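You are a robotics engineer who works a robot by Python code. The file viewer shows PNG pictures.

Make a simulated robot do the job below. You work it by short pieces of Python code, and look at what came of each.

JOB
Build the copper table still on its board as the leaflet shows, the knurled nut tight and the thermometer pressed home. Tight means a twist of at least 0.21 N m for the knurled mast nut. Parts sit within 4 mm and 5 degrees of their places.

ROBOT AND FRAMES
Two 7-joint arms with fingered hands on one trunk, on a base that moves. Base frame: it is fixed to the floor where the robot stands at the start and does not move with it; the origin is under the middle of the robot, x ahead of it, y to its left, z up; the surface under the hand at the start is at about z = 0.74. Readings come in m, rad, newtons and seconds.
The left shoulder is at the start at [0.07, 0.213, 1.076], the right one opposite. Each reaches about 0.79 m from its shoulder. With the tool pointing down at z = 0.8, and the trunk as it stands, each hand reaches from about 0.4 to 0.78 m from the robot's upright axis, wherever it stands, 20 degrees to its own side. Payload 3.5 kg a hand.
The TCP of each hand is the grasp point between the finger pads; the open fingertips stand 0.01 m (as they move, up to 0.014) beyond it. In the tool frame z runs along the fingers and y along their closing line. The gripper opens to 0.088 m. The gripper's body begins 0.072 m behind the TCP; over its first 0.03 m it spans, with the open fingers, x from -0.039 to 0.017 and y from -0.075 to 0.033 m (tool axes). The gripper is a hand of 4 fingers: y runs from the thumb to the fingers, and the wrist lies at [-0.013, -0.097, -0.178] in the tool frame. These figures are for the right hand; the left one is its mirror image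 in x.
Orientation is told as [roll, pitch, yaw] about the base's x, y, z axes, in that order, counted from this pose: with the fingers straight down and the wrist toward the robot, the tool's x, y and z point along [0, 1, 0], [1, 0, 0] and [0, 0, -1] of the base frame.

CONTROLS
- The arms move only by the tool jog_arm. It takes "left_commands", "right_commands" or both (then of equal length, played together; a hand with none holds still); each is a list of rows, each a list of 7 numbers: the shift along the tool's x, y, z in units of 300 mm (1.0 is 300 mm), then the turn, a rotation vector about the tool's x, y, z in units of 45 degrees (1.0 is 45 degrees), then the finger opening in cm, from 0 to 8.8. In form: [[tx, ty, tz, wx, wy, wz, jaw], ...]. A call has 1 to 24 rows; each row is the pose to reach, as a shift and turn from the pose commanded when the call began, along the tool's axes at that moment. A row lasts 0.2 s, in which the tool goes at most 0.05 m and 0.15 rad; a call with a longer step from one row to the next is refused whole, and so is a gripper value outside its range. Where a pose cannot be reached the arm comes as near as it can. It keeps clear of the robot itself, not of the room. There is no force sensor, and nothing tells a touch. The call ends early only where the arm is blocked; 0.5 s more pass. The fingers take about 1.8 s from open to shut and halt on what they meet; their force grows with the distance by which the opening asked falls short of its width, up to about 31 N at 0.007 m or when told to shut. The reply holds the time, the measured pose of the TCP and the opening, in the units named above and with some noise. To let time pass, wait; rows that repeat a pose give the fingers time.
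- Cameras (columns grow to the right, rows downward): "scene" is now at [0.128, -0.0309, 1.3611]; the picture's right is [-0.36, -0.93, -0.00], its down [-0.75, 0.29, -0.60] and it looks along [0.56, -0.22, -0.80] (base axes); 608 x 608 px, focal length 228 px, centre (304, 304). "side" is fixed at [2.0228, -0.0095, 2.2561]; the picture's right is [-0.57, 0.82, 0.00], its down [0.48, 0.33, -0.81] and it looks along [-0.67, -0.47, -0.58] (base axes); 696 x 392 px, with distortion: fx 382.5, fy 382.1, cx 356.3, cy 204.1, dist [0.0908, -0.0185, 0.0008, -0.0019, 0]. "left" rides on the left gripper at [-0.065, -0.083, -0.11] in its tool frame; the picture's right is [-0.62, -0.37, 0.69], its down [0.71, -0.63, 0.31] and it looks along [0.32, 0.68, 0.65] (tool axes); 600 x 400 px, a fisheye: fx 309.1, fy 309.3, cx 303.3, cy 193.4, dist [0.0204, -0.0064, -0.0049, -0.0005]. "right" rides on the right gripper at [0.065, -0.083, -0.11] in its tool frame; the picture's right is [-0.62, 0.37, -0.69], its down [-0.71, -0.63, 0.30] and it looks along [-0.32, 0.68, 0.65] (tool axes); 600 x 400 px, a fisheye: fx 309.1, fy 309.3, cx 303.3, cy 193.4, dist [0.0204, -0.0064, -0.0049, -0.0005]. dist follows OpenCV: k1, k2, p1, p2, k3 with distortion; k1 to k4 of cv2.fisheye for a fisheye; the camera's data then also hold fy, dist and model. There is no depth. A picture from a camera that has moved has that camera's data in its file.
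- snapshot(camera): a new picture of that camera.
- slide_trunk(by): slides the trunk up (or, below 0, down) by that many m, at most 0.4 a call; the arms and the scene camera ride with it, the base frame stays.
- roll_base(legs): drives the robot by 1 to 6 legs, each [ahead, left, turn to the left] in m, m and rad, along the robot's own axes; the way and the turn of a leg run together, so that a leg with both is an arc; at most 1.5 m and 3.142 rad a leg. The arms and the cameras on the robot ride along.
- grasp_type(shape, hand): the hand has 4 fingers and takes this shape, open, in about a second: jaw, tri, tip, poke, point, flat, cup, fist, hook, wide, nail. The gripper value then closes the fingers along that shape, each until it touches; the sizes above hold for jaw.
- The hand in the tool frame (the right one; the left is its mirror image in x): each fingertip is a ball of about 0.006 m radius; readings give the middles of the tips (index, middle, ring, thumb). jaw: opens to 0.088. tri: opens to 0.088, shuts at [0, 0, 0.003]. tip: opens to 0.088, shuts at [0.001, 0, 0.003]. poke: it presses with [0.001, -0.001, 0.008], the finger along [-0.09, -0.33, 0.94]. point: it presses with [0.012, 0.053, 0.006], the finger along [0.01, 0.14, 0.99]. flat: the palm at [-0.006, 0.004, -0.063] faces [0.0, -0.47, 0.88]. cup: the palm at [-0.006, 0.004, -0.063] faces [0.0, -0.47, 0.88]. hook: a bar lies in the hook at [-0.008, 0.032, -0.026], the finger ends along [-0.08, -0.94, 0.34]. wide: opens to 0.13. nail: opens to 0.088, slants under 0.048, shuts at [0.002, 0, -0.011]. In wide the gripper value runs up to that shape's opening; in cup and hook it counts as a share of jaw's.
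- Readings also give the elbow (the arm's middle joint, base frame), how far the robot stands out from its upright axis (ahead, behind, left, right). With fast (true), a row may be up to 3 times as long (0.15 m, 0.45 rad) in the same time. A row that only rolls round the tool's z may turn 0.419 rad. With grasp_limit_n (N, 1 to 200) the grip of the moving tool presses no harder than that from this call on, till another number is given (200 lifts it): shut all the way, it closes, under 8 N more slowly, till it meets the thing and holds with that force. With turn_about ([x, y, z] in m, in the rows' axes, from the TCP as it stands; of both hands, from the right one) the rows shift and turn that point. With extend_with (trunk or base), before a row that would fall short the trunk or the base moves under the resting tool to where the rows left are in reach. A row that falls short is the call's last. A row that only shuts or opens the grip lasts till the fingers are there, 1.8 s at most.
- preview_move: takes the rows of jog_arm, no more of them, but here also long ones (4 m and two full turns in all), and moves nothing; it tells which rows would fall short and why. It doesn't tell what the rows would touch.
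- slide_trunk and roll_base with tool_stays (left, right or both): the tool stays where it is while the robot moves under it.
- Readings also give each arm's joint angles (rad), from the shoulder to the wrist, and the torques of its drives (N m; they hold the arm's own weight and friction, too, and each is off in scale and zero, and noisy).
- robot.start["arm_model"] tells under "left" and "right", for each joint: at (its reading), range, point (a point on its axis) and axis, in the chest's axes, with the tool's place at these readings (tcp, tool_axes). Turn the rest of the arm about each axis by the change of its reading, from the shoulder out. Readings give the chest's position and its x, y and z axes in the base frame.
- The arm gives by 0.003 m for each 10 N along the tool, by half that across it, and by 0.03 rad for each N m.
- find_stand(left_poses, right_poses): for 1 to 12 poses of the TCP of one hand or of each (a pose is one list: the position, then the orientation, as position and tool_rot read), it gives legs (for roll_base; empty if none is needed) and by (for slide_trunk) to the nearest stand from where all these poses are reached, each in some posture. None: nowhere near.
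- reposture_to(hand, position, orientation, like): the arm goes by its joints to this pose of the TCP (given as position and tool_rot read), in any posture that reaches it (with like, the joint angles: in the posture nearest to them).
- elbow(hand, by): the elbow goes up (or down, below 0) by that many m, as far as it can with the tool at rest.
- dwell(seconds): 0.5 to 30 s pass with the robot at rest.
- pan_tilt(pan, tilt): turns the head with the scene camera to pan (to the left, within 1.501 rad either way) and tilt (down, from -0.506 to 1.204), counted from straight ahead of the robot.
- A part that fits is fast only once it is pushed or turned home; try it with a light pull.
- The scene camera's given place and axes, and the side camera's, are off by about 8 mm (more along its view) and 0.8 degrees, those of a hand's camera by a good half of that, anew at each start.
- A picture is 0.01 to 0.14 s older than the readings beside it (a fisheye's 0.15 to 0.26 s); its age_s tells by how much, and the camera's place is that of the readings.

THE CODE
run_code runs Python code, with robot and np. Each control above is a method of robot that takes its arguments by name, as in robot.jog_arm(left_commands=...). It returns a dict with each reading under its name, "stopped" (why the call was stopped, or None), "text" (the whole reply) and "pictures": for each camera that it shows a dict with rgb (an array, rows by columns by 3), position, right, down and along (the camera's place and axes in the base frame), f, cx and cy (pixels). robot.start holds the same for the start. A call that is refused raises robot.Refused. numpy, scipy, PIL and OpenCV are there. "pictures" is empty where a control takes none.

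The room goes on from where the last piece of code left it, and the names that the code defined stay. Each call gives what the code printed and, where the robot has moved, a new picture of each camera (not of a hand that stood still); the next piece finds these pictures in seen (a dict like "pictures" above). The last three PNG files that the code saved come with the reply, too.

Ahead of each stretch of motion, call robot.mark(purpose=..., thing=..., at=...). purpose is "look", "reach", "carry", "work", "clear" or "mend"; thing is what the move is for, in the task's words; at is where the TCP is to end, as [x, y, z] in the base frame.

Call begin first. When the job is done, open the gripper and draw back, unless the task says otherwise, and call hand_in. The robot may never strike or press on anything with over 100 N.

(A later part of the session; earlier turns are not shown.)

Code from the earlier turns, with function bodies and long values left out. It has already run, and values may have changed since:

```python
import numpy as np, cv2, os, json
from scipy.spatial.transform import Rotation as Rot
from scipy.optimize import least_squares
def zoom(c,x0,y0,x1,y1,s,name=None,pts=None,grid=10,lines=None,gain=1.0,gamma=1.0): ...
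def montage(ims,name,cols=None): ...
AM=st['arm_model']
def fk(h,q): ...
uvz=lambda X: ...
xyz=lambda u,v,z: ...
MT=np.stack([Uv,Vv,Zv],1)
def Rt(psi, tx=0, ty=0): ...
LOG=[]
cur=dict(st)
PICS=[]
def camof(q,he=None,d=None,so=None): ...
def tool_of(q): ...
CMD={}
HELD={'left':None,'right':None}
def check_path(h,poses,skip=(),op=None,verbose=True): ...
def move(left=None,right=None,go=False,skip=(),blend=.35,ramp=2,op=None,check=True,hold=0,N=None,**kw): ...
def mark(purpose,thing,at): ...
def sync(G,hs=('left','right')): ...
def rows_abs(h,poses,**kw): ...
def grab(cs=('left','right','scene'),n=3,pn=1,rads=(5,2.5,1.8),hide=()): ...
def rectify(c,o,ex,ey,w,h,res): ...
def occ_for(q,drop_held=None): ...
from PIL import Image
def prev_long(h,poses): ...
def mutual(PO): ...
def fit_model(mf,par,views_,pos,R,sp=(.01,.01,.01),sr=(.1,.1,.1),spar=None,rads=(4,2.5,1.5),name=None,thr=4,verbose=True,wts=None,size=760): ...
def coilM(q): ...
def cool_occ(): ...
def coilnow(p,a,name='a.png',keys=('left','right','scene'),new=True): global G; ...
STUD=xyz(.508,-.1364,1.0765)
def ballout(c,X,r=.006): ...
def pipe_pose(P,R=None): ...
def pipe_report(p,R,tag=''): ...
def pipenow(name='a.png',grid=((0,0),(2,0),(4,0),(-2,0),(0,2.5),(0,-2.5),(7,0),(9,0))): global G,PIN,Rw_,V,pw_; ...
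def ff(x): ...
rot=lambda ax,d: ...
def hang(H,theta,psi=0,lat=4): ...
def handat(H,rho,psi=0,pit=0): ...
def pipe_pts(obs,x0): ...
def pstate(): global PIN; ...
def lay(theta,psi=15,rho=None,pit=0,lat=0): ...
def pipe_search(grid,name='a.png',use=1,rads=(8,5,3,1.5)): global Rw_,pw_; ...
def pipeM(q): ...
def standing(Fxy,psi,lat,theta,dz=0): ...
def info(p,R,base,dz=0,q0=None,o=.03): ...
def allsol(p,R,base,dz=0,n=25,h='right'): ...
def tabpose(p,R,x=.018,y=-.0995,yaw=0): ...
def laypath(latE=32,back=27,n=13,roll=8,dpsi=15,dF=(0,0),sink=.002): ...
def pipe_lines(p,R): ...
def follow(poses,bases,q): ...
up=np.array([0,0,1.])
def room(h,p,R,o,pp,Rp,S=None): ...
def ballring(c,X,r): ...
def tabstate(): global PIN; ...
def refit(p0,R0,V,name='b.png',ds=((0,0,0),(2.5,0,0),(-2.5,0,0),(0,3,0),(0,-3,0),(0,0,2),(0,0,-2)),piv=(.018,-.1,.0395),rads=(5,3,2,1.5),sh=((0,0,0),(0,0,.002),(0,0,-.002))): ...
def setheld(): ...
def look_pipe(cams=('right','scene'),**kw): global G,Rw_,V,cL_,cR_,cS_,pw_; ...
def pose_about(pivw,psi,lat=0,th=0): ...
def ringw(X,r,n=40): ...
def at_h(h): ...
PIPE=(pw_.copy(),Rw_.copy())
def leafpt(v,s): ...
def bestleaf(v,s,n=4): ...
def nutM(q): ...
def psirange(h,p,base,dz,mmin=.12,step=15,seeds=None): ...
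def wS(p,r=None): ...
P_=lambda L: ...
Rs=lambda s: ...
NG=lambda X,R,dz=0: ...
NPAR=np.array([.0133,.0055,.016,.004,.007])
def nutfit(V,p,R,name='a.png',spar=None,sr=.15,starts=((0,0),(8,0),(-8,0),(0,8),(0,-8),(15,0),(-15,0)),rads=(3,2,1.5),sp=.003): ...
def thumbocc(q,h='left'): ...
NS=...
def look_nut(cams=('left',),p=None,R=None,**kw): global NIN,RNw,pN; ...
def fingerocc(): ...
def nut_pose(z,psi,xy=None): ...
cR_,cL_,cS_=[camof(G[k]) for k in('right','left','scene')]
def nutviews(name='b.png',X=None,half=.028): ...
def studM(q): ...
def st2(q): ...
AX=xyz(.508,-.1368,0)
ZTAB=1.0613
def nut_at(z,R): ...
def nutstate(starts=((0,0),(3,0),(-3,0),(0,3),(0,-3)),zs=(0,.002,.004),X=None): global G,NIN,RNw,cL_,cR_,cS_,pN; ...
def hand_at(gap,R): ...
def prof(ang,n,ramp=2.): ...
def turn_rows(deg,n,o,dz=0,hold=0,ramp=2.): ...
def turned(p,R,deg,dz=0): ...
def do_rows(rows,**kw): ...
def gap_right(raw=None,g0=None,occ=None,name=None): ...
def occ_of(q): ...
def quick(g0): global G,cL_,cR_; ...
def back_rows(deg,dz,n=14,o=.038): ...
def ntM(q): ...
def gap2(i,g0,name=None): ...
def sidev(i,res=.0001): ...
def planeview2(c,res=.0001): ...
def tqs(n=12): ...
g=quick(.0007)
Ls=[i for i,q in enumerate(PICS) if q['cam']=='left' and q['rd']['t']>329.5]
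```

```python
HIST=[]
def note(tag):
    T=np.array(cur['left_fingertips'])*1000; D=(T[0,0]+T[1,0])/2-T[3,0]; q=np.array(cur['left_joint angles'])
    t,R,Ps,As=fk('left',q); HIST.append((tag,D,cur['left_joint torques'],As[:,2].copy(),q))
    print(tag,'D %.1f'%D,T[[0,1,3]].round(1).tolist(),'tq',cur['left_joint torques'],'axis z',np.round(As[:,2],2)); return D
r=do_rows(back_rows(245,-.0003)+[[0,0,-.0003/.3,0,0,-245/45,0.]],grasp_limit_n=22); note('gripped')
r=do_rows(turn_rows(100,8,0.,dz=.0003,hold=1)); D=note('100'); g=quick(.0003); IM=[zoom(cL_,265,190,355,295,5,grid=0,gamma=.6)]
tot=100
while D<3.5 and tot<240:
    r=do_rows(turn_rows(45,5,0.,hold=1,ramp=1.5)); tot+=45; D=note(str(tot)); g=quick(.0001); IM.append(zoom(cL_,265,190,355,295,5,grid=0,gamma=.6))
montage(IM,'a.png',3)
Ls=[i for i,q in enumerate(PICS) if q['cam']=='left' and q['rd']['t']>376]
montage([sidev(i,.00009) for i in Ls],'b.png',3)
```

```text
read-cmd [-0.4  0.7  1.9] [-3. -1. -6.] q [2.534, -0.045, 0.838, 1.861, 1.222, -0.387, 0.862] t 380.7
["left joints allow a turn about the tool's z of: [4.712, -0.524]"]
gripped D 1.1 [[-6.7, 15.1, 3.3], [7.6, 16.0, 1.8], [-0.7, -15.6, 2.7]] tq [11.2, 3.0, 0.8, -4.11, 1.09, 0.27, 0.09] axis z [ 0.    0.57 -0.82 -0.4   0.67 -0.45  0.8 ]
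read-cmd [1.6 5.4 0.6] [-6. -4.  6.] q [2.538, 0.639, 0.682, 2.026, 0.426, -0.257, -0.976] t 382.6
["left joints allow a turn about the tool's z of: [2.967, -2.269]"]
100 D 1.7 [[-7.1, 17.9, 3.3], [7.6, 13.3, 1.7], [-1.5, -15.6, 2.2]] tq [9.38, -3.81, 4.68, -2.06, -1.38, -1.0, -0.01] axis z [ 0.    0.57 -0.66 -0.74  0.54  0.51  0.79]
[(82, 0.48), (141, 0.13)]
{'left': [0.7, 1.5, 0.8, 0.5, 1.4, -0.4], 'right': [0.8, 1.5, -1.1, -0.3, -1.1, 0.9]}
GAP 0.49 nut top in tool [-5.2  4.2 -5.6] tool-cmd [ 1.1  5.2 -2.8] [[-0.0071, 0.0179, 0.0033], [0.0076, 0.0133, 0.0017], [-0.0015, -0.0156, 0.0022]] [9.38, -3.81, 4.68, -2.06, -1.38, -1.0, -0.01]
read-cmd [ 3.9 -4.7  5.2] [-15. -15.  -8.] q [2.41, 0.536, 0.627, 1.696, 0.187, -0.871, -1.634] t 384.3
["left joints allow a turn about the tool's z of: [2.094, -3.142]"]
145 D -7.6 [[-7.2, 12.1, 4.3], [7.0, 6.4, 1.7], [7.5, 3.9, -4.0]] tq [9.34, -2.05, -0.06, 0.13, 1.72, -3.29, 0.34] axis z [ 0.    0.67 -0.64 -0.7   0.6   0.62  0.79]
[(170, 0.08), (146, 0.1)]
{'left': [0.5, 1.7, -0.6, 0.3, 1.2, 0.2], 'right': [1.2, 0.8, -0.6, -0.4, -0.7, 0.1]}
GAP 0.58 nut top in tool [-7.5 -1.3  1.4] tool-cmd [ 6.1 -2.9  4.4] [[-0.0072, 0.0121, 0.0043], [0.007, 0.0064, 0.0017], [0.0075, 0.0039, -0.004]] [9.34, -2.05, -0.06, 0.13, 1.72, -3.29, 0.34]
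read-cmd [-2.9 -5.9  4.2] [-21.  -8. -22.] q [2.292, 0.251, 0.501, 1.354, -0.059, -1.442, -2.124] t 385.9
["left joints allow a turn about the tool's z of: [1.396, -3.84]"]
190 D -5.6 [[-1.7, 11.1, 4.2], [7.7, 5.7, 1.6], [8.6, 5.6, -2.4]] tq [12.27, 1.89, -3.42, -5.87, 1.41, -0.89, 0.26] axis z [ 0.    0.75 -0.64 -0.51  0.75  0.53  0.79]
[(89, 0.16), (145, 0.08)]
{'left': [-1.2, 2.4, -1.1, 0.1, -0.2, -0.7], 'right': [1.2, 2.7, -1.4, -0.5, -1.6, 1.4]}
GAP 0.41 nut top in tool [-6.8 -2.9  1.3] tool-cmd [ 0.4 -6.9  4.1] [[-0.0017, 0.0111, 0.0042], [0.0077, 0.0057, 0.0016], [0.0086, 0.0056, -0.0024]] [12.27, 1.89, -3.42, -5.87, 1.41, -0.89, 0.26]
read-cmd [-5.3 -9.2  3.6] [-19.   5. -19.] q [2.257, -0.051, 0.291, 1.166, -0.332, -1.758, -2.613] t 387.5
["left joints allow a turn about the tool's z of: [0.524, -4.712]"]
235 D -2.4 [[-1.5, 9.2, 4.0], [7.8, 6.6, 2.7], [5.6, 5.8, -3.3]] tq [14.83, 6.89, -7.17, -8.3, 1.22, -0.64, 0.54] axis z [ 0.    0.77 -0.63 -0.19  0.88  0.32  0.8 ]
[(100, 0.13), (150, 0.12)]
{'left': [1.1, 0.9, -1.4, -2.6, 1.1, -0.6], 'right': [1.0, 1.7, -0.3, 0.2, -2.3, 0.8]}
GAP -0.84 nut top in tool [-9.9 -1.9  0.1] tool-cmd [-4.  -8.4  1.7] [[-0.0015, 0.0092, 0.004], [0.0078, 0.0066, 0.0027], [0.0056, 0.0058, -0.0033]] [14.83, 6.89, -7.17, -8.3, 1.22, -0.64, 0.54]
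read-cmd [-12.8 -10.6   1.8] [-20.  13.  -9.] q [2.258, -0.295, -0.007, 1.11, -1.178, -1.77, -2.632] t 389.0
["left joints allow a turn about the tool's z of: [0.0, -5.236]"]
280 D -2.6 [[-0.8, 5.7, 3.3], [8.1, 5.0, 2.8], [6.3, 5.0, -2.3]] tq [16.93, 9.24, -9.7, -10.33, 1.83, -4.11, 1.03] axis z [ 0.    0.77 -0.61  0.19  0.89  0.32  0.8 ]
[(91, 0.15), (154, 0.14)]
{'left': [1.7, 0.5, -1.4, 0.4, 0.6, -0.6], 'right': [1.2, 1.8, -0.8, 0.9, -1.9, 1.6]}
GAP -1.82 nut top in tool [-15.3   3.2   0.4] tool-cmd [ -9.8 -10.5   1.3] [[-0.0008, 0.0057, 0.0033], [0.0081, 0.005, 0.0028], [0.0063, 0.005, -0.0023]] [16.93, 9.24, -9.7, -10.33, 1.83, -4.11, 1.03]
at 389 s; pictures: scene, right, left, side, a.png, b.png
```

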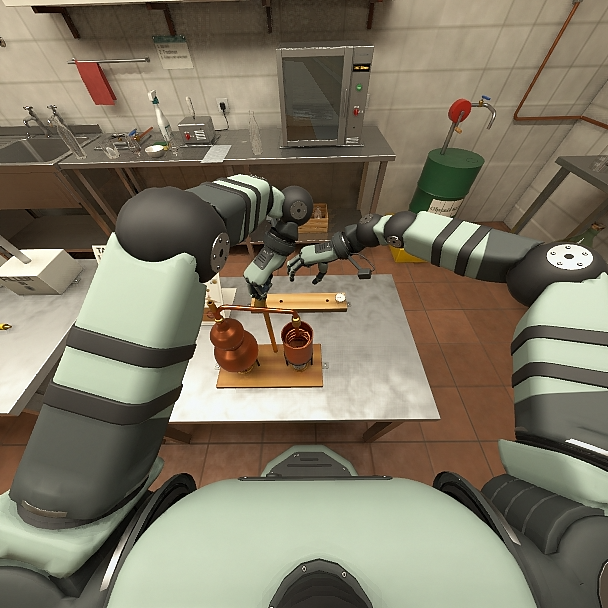

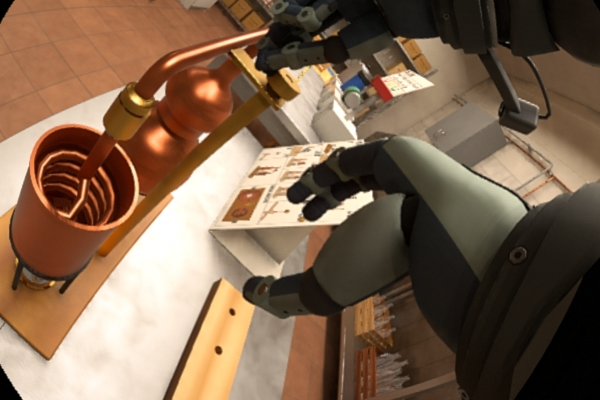

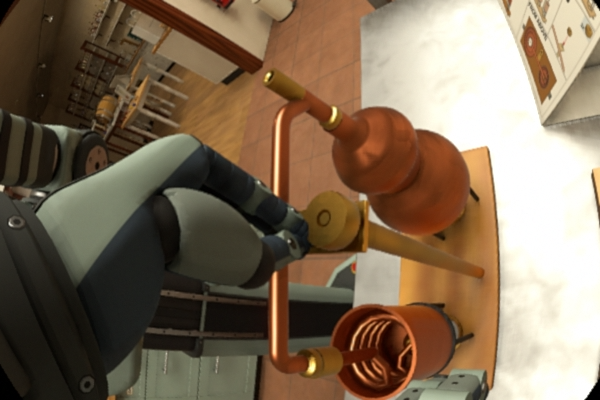

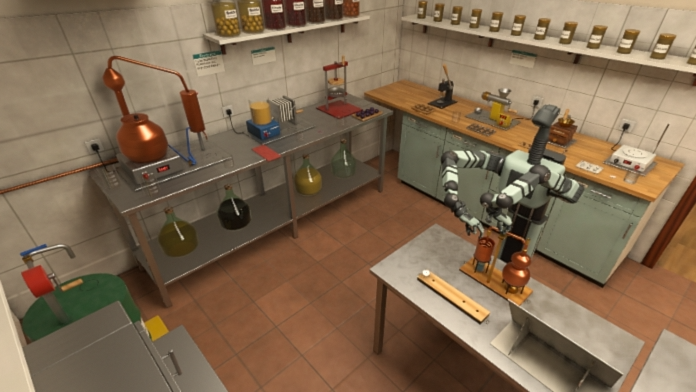

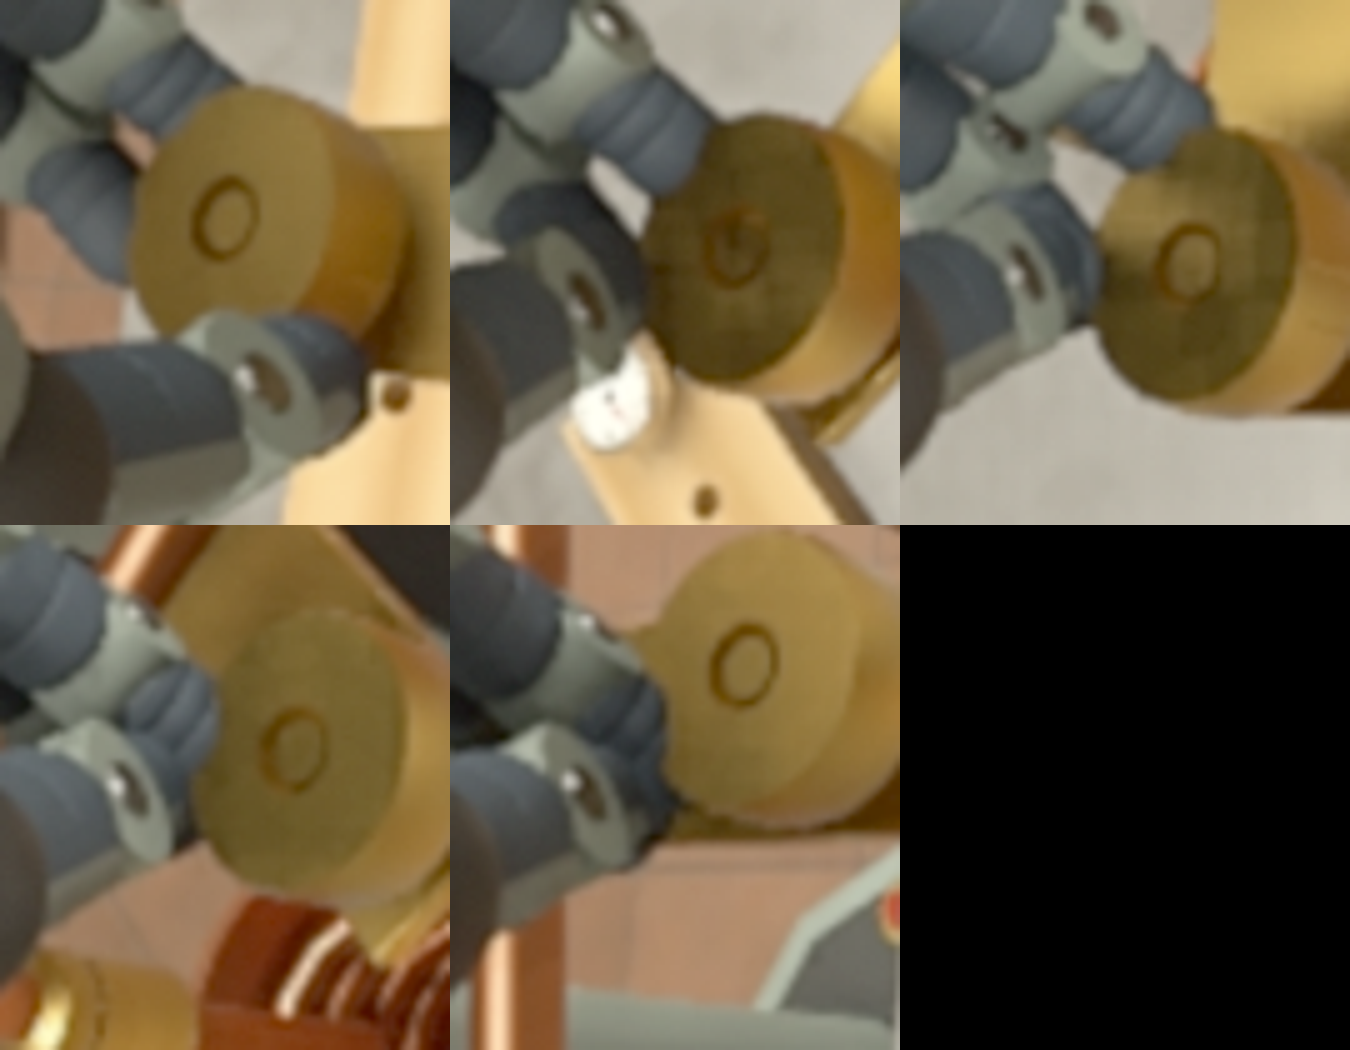

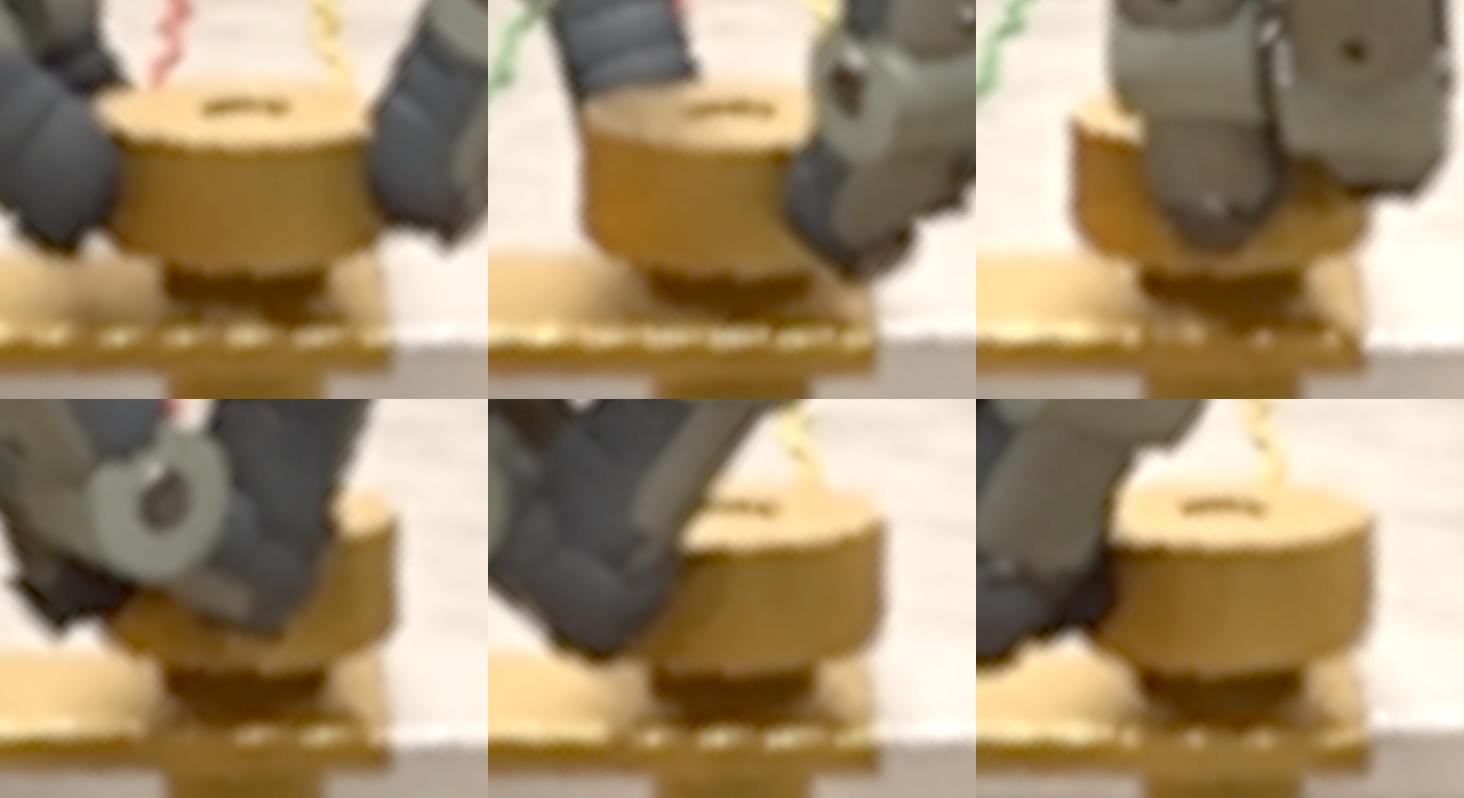

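```python
p0,R0_=CMD['left']; d=MT@np.array([-.0125,-.0125,.002])
Rb=lambda a:R0_@Rot.from_rotvec([0,0,np.radians(a)]).as_matrix()
PO=[(p0+d*k+up*z,Rb(a),o) for k,z,a,o in((.3,0,0,0),(.7,0,0,0),(1,0,0,0),(1.1,.004,-1,.002),(1.1,.012,-4,.010),(1,.021,-10,.020),(.8,.027,-18,.03))]
check_path('left',PO[2:],skip=('mast',)); print(prev_long('left',[w[:2] for w in PO]))
mark('mend','knurled nut',PO[-1][0])
r=rows_abs('left',PO+[PO[-1]]*2)
G=grab(); cR_,cL_,cS_=[camof(G[k]) for k in('right','left','scene')]
V=[(camof(G[k]),occ_for(G[k])) for k in('right','scene','left')]
pw_,Rw_=refit(*PIPE,V,sh=((0,0,0),),ds=((0,0,0),(.7,0,0),(-.7,0,0),(0,1,0),(0,-1,0)),rads=(3,2,1.5)); pipe_report(pw_,Rw_); pipe_report(*PIPE,'before')
sidev(len(PICS)-3,.00006).save('a.png'); print(cur['robot x, y, heading'],cur['chest position'])
```

```text
left 5 rows; hand (0.006, 'pipe', 0) arm (0.173, 'pipe', 0) held (0.002, 'pipe', 0) ikerr 0.0000 margin 0.07 [ 2.24 -0.12  0.26  1.06 -0.84 -1.94 -2.5 ]
every row is in reach
left at [ 0.4981 -0.1484  1.1036] read-cmd [-1.4  0.3  2. ] [-7. -2. -3.] w 0.0292 tq [15.01, 1.13, 0.14, -4.85, -0.14, -0.5, 0.14] t 391.1
[(101, 0.1), (145, 0.09), (169, 0.1)]
{'left': [1.1, -0.2, -1.1, 0.1, -0.2, 0.1], 'right': [1.2, 2.3, 0.3, -0.2, -1.6, 0.8], 'scene': [-0.0, 0.1, 0.0, 0.0, -0.1, 0.5]}
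477 [ 0.46   -0.0344  1.0214] [-0.5  0.5  0.6]
474 [ 0.46   -0.0344  1.0214] [-0.5  0.6  0.6]
472 [ 0.4601 -0.0344  1.0214] [-0.5  0.4  0.6]
461 [ 0.4598 -0.0345  1.0214] [-0.6  0.9  0.5]
451 [ 0.4595 -0.0348  1.0212] [-0.5  1.5  0.1]
  fit n [244, 165, 349] good 477 med 0.35 px sd mm [0.1 0.  0.1] deg [0.  0.1 0. ]
 left stub tip-spout [ -0.2   0.  -11.7] right stub tip-socket [ -2.4   0.7 -13.2] hole-stud [ -0.6  -0.8 -18.7] turn [ 0.55  0.62 -0.55]
before left stub tip-spout [  0.8  -0.8 -12.9] right stub tip-socket [ -0.4  -0.1 -12.4] hole-stud [ -0.2  -0.8 -17.7] turn [-0.1  -0.63 -0.27]
[-0.0213, -0.2429, -0.207] [-0.0164, -0.2458, 1.1891]
at 391 s; pictures: scene, right, left, side, b.png, a.png
```

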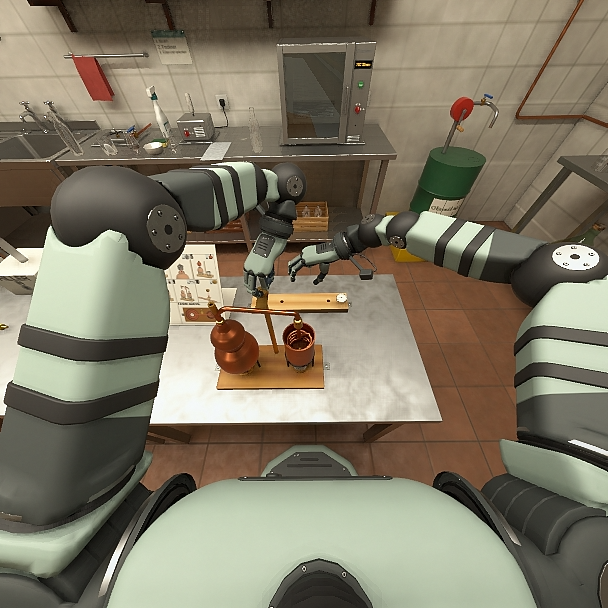

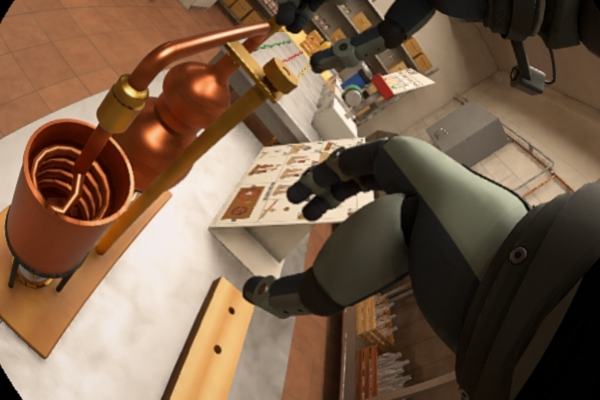

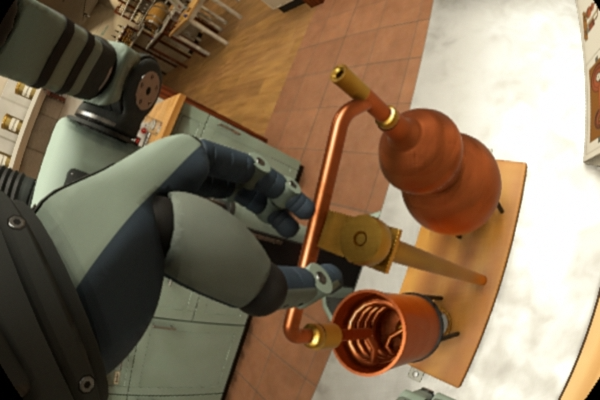

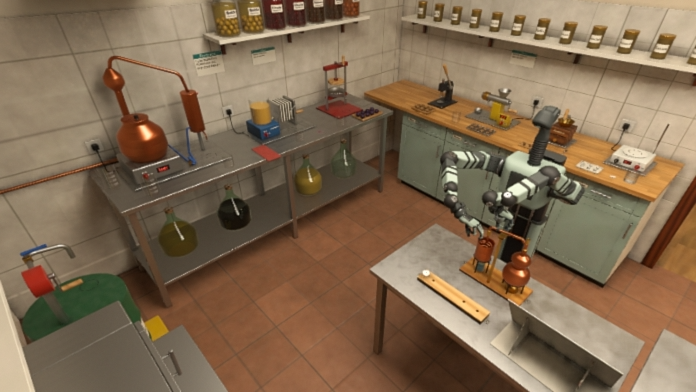

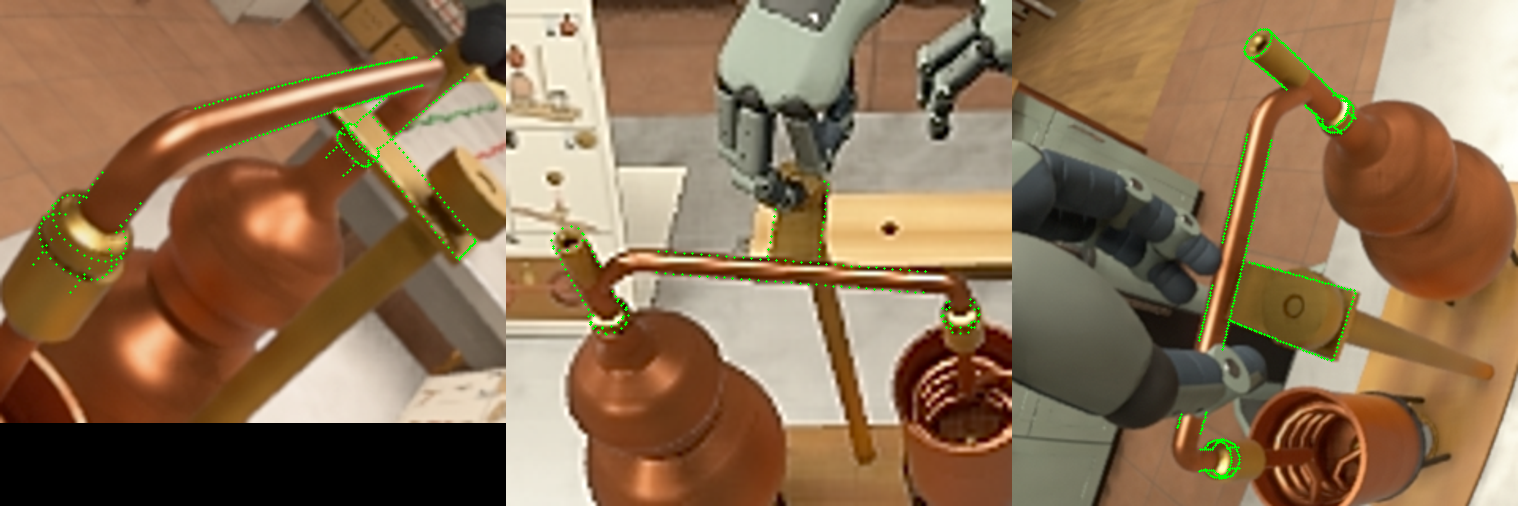

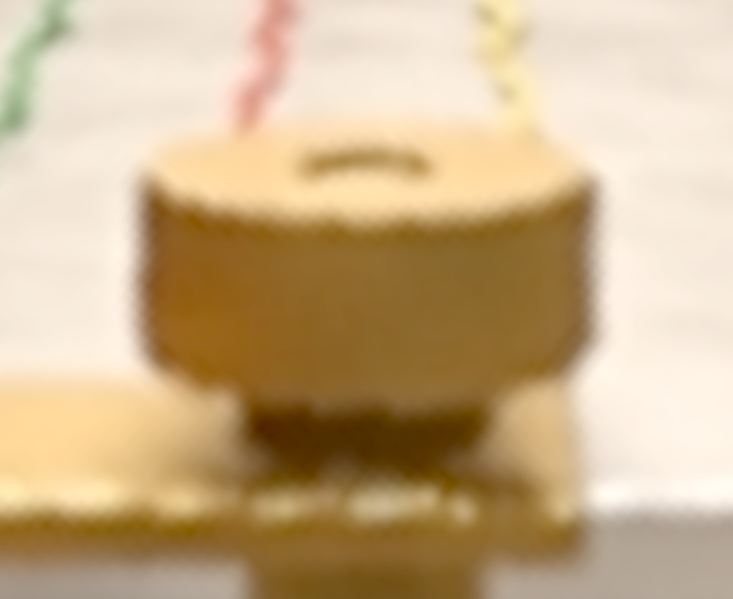

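```python
def gfeat(h,q,cRr=np.eye(3)):
    m=AM[h]; t,R,Ps,As=fk(h,q); g=cRr.T@np.array([0,0,1.]); F=np.zeros((7,28)); Rk=np.eye(3)
    for k in range(7):
        Rk=Rk@Rot.from_rotvec(m['A'][k]*(q[k]-m['q0'][k])).as_matrix()
        for i in range(k+1):
            w=np.cross(g,As[i]); F[i,4*k]=(Ps[k]-Ps[i])@w; F[i,4*k+1:4*k+4]=w@Rk*.1
    return F
def gdata(h):
    D=[]; lastq=None; sg=np.zeros(7)
    for r_ in LOG:
        if h+'_joint torques' not in r_: continue
        q=np.array(r_[h+'_joint angles'])
        if lastq is not None:
            dq=q-lastq; sg=np.where(np.abs(dq)>.02,np.sign(dq),sg)
        lastq=q; D.append((r_['t'],q,np.array(r_[h+'_joint torques']),np.array(r_['chest axes']).T,sg.copy(),r_[h+'_gripper_width']))
    return D
def gfit(h,bad=lambda t:False):
    D=[d for d in gdata(h) if not bad(d[0])]; Fs=np.array([gfeat(h,d[1],d[3]) for d in D]); Y=np.array([d[2] for d in D]); S=np.array([d[4] for d in D]); sd=np.array([.4,.4,.3,.3,.12,.12,.04])
    def pred(x): return (Fs@x[:28])*(1+x[28:35])+x[35:42]+S*x[42:49]
    s=least_squares(lambda x:np.r_[((pred(x)-Y)/sd).ravel(),x[:28]/30,x[28:35]/.04],np.zeros(49),loss='soft_l1'); x=s.x; E=Y-pred(x)
    print(h,len(D),'MAD',np.round(np.median(np.abs(E),0)*1.48,3),'scale',np.round(x[28:35],3),'zero',np.round(x[35:42],2),'fric',np.round(x[42:],3)); return x
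GX={'left':gfit('left',lambda t:329.5<t<390),'right':gfit('right')}
def wrench(h,d,X=None,sd=np.array([.35,.35,.25,.25,.1,.1,.035]),mxy=.04,fric=1):
    x=GX[h]; t,q,tq,cRr,sg,w=d; e=(tq-x[35:42]-sg*x[42:49]*fric)/(1+x[28:35])-gfeat(h,q,cRr)@x[:28]; p,R,Ps,As=fk(h,q); c=p+R@(np.array([-.001,.001,.003]) if X is None else X)
    J=np.c_[np.cross(As,c-Ps)@R,As@R]; A=np.r_[J/sd[:,None],np.diag([.01,.01,.01,1/mxy,1/mxy,.1])]; b=np.r_[e/sd,np.zeros(6)]; W=np.linalg.lstsq(A,b,rcond=None)[0]
    return W,np.sqrt(np.diag(np.linalg.inv(A.T@A)))
for d in gdata('left'):
    if d[0]>314: W,s=wrench('left',d); print(d[0],'q7 %.2f'%d[1][6],'F',np.round(W[:3],1),'M',np.round(W[3:],2),'+-%.2f'%s[5])
```

```text
left 152 MAD [0.319 0.295 0.079 0.136 0.041 0.04  0.016] scale [ 0.084 -0.008 -0.033  0.015 -0.024 -0.     0.   ] zero [-0.58 -0.53 -0.29 -0.68  0.05 -0.16  0.1 ] fric [ 0.069 -0.073 -0.001 -0.067  0.009  0.004 -0.001]
right 170 MAD [0.433 0.442 0.133 0.23  0.047 0.075 0.022] scale [-0.005  0.046  0.006 -0.132  0.025 -0.022 -0.002] zero [ 0.25 -0.15  0.1  -0.27  0.04 -0.01  0.06] fric [ 0.082 -0.037  0.035 -0.009 -0.011 -0.003 -0.004]
314.2 q7 -1.17 F [-0.2 -0.3  0.1] M [0.   0.   0.01] +-0.05
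318.3 q7 0.27 F [-0.1  0.2  0.5] M [ 0. -0.  0.] +-0.05
320.2 q7 0.27 F [ 0.6 -1.1 -1.4] M [ 0.   -0.   -0.02] +-0.05
322.5 q7 0.27 F [ 0.3 -0.9 -0.9] M [-0.01 -0.01 -0.07] +-0.05
326.7 q7 0.68 F [ 0.1 -0.1 -0.2] M [-0.    0.    0.01] +-0.05
328.6 q7 0.76 F [0.5 0.2 0.2] M [-0.    0.    0.03] +-0.05
330.1 q7 0.74 F [ 1.4 -1.2  2.8] M [ 0.   -0.   -0.01] +-0.05
334.5 q7 -2.65 F [-1.5 -2.1  2.5] M [ 0.   -0.01  0.05] +-0.06
340.4 q7 0.87 F [0.1 1.1 0.1] M [-0.    0.01  0.01] +-0.05
344.3 q7 -2.64 F [1.9 0.  2.3] M [-0.   -0.01 -0.01] +-0.06
348.4 q7 0.86 F [-0.2  0.4  0.1] M [0.01 0.   0.07] +-0.05
352.3 q7 -2.66 F [-1.  -1.4  1.3] M [-0.    0.01  0.05] +-0.06
356.6 q7 0.86 F [-0.4  1.3  2. ] M [ 0.01 -0.   -0.  ] +-0.05
360.8 q7 -2.67 F [-3.8 -3.   0.4] M [-0.01  0.01  0.05] +-0.06
364.8 q7 0.87 F [0.5 0.  1.3] M [ 0. -0.  0.] +-0.05
368.6 q7 -2.63 F [2.3 0.  2.5] M [-0.   -0.01  0.15] +-0.05
372.7 q7 0.87 F [-0.7  0.5  1.4] M [ 0.   -0.   -0.01] +-0.05
376.5 q7 -2.67 F [-3.4 -1.9  0.9] M [-0.   -0.01  0.12] +-0.06
380.7 q7 0.86 F [0.8 1.8 0.3] M [ 0.   -0.01  0.05] +-0.05
382.6 q7 -0.98 F [-4.5  0.4  2. ] M [-0.01 -0.02  0.35] +-0.05
384.3 q7 -1.63 F [-14.5 -10.2   2.7] M [-0.   -0.01  0.14] +-0.05
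385.9 q7 -2.12 F [-10.  -12.3   5.2] M [-0.   -0.01  0.02] +-0.05
387.5 q7 -2.61 F [-22.3 -13.1   4.1] M [-0.01  0.    0.12] +-0.05
389.0 q7 -2.63 F [-35.  -1.   1.] M [-0.02 -0.01  0.21] +-0.06
391.1 q7 -2.54 F [0.6 0.7 0.8] M [ 0.01 -0.01 -0.02] +-0.05
at 391 s; pictures: none, as the robot has not moved
```

```python
sync(G,('left',)); p0,R0_=CMD['left']; NOFF=np.array([-.0003,.0014,0]); TA=[-.0003,.0014,0.]
psi0=np.degrees(Rot.from_matrix(R0_@Rt(0).T).as_rotvec()[2]); print(psi0)
HELD['left']=None
g0=hand_at(.0005,Rt(-125))
WL=[(hand_at(.026,Rt(-175))[0],Rt(-175),.038),(hand_at(.016,Rt(-135))[0],Rt(-135),.038),(g0[0],g0[1],.038,.5)]
PO=move(left=WL,skip=('mast',)); print(mutual(PO).min())
NUTS=np.c_[np.r_[AX[:2],ZTAB+.0004]+NS[:,:3],NS[:,3]]
print([float(room('left',*w,np.zeros(3),np.eye(3),NUTS)[0]) for w in PO['left']])
```

```text
sync left [1.8 0.4 2.2] [-8. -1. -2.]
147.8979194601575
left 14 rows; hand (0.006, 'pipe', 13) arm (0.157, 'pipe', 13) held (9.0,) ikerr 0.0000 margin 0.08 [ 2.34  0.3   0.41  1.44 -0.27 -1.27 -1.76]
preview: every row is in reach
0.06
[22.2, 21.9, 21.0, 20.2, 19.8, 18.6, 16.8, 15.1, 13.6, 12.2, 9.5, 5.7, 4.6, 4.6]
at 391 s; pictures: scene, side
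```

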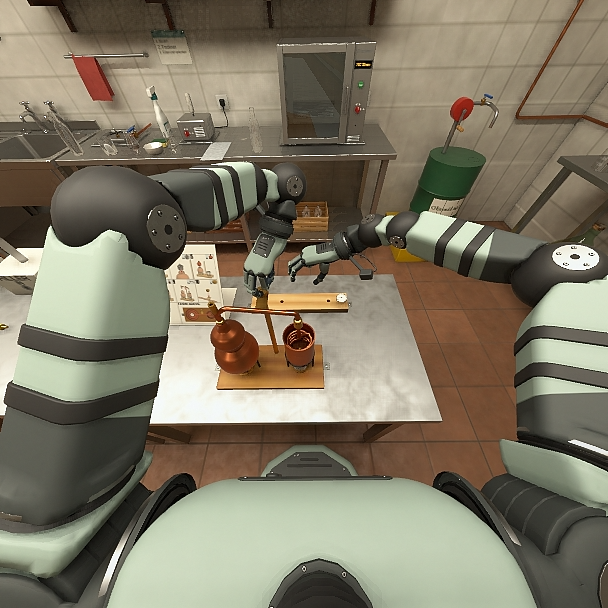

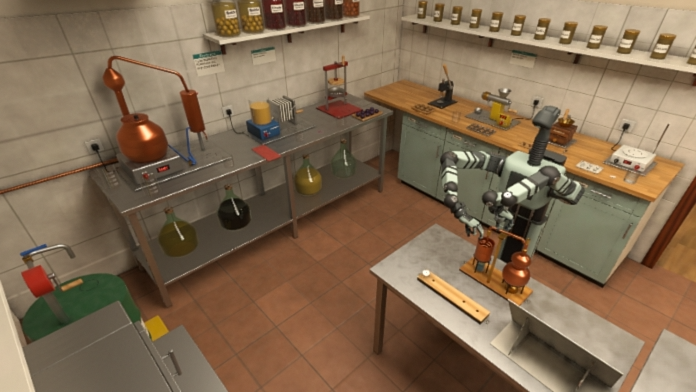

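```python
mark('mend','knurled nut',g0[0])
r=move(left=WL,go=True,hold=2,check=False)
G=grab(); cR_,cL_,cS_=[camof(G[k]) for k in('right','left','scene')]
pt,Rt_=tool_of(G['left'])
pN,RNw,_=fit_model(nutM,NPAR,[(cL_,thumbocc(G['left'])),(cR_,fingerocc())],np.r_[AX[:2],ZTAB+.0004],MT,sp=(.002,.002,.0007),sr=(.005,.005,.001),rads=(3,2,1.5),name='a.png')
print('nut',np.round(uvz(pN),4),'top in tool',np.round(Rt_.T@(pN+[0,0,.016]-pt)*1000,1),'tool-cmd',np.round(uvz(pt-CMD['left'][0])*1000,1),np.round(Rot.from_matrix(Rt_@CMD['left'][1].T).as_rotvec()@MT*1000))
def wnow(h='left',**k):
    W,s=wrench(h,gdata(h)[-1],**k); print('  wrench F',np.round(W[:3],1),'M',np.round(W[3:],3),cur[h+'_joint torques'],np.array(cur[h+'_fingertips'])[[0,1,3]].tolist()); return W
wnow()
```

```text
left at [ 0.509  -0.1358  1.076 ] read-cmd mm [-2.7  1.1 -2.2] mrad [ 5. -2. -3.] w 0.0375 t 395.0
NOTE ["left joints allow a turn about the tool's z of: [1.745, -3.491]"]
[(157, 0.1), (145, 0.1), (171, 0.1)]
{'left': [1.5, 1.4, -2.0, 0.6, 1.0, -0.7], 'right': [1.3, 0.9, 0.0, 0.2, -1.2, 0.9], 'scene': [0.1, 0.2, -0.1, 0.1, -0.1, 0.6]}
  fit n [139, 70] good 124 med 0.44 px sd mm [0.1 0.1 0.1] deg [0.2 0.2 0.1]
nut [ 0.5079 -0.1359  1.0619] top in tool [ 2.   3.  -4.2] tool-cmd [-1.1  3.6 -2.3] [ 3. -1. -1.]
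  wrench F [-0.1  0.4  0.8] M [-0.001 -0.007 -0.016] [13.55, -2.07, 3.0, -4.71, -0.36, -0.4, 0.15] [[-0.0066, 0.0246, 0.0031], [0.0067, 0.0244, 0.0031], [-0.0001, -0.0239, 0.0017]]
at 395 s; pictures: scene, left, side, a.png
```

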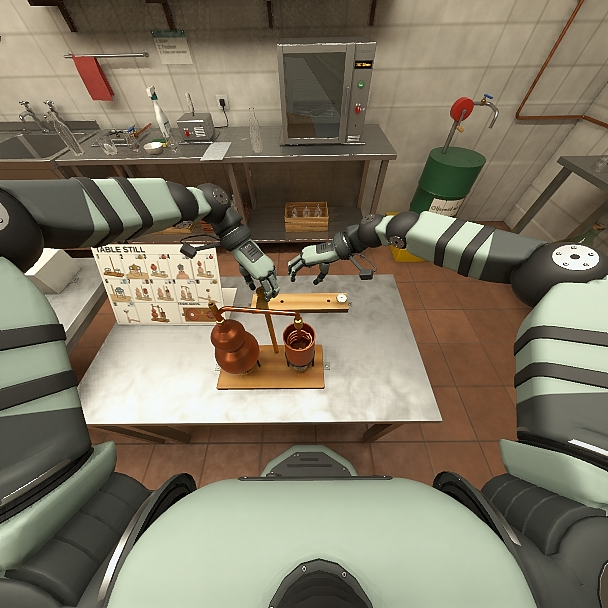

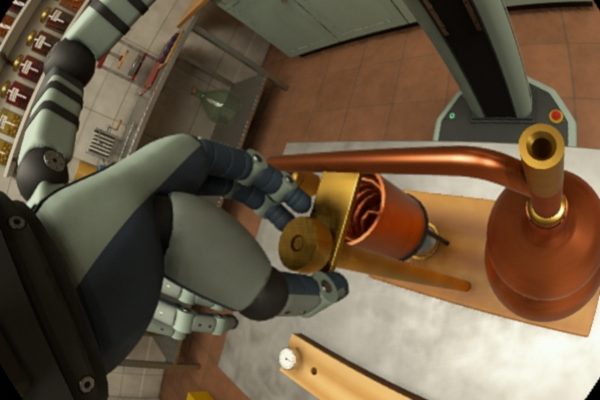

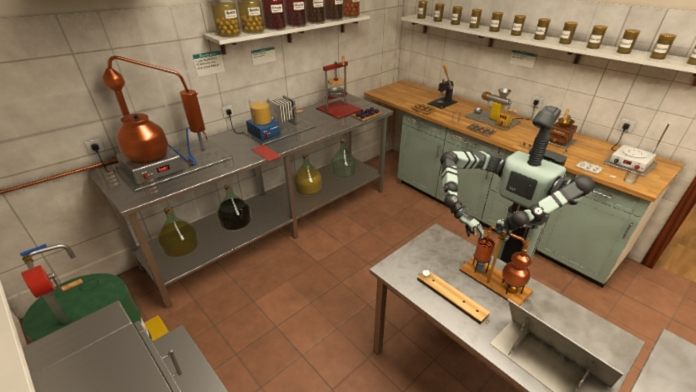

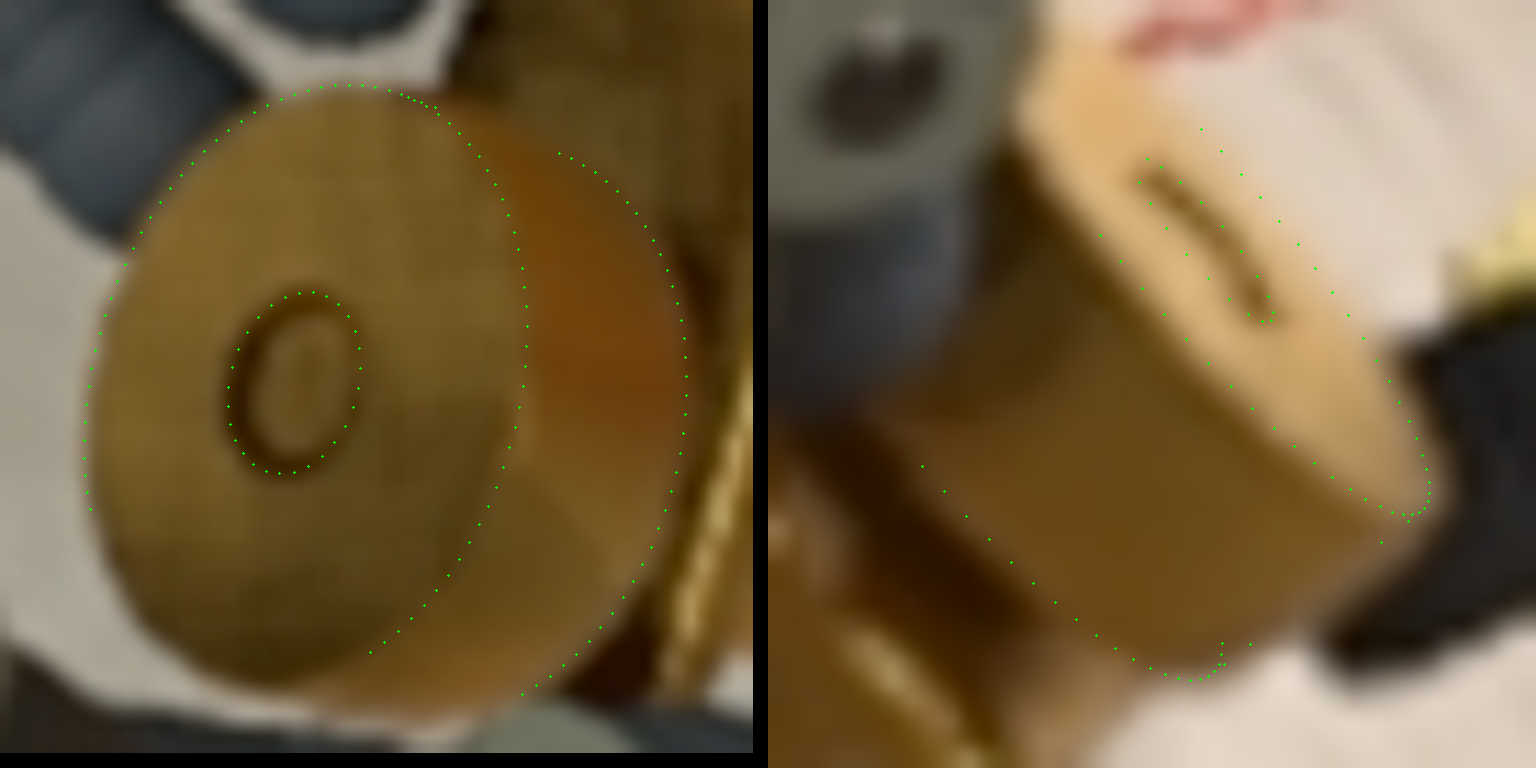

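```python
sync(G,('left',)); p0,R0_=CMD['left']; p1=p0+R0_@np.array([.0019,.0016,-.0018]); TA=[0.,.0013,0.]
r=rows_abs('left',[(p0*.4+p1*.6,R0_,.034),(p1,R0_,.029),(p1,R0_,0.)],grasp_limit_n=26); W0=wnow()
if np.abs(W0[:2]).max()<5:
    mark('work','knurled nut',p1)
    r=do_rows(turn_rows(15,4,0.,hold=2,ramp=1.5)); W1=wnow()
    G=grab(('left','right')); cR_,cL_=[camof(G[k]) for k in('right','left')]; zoom(cL_,255,180,365,300,8,'a.png',grid=0,gamma=.6)
```

```text
sync left [-1.1  3.6 -2.3] [ 3. -1. -1.]
left at [ 0.5086 -0.1347  1.0755] read-cmd [-1.  -2.5  2. ] [ 0.  0. -1.] w 0.018 tq [15.07, -1.67, 2.97, -4.56, -0.41, -0.32, 0.16] t 397.3
  wrench F [-0.1  0.  -0.8] M [ 0.005  0.006 -0.035] [15.07, -1.67, 2.97, -4.56, -0.41, -0.32, 0.16] [[-0.0076, 0.0137, 0.003], [0.0087, 0.0131, 0.0031], [0.0006, -0.018, 0.0017]]
read-cmd [-1.  -5.2  1.1] [-5. -1.  4.] q [2.297, 0.236, 0.442, 1.358, -0.237, -1.429, -1.967] t 398.6
["left joints allow a turn about the tool's z of: [1.396, -3.665]"]
  wrench F [-3.4 -0.4 -1.8] M [-0.    -0.004  0.103] [15.15, -0.59, 2.06, -4.58, -0.24, -1.2, 0.17] [[-0.0065, 0.015, 0.003], [0.0087, 0.0122, 0.0021], [-0.0028, -0.0168, 0.0022]]
[(121, 0.15), (145, 0.1)]
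{'left': [0.6, 2.0, -0.6, 0.9, 0.5, -0.4], 'right': [0.7, 1.7, -0.8, -0.8, -1.7, 0.3]}
at 399 s; pictures: scene, left, side, a.png
```

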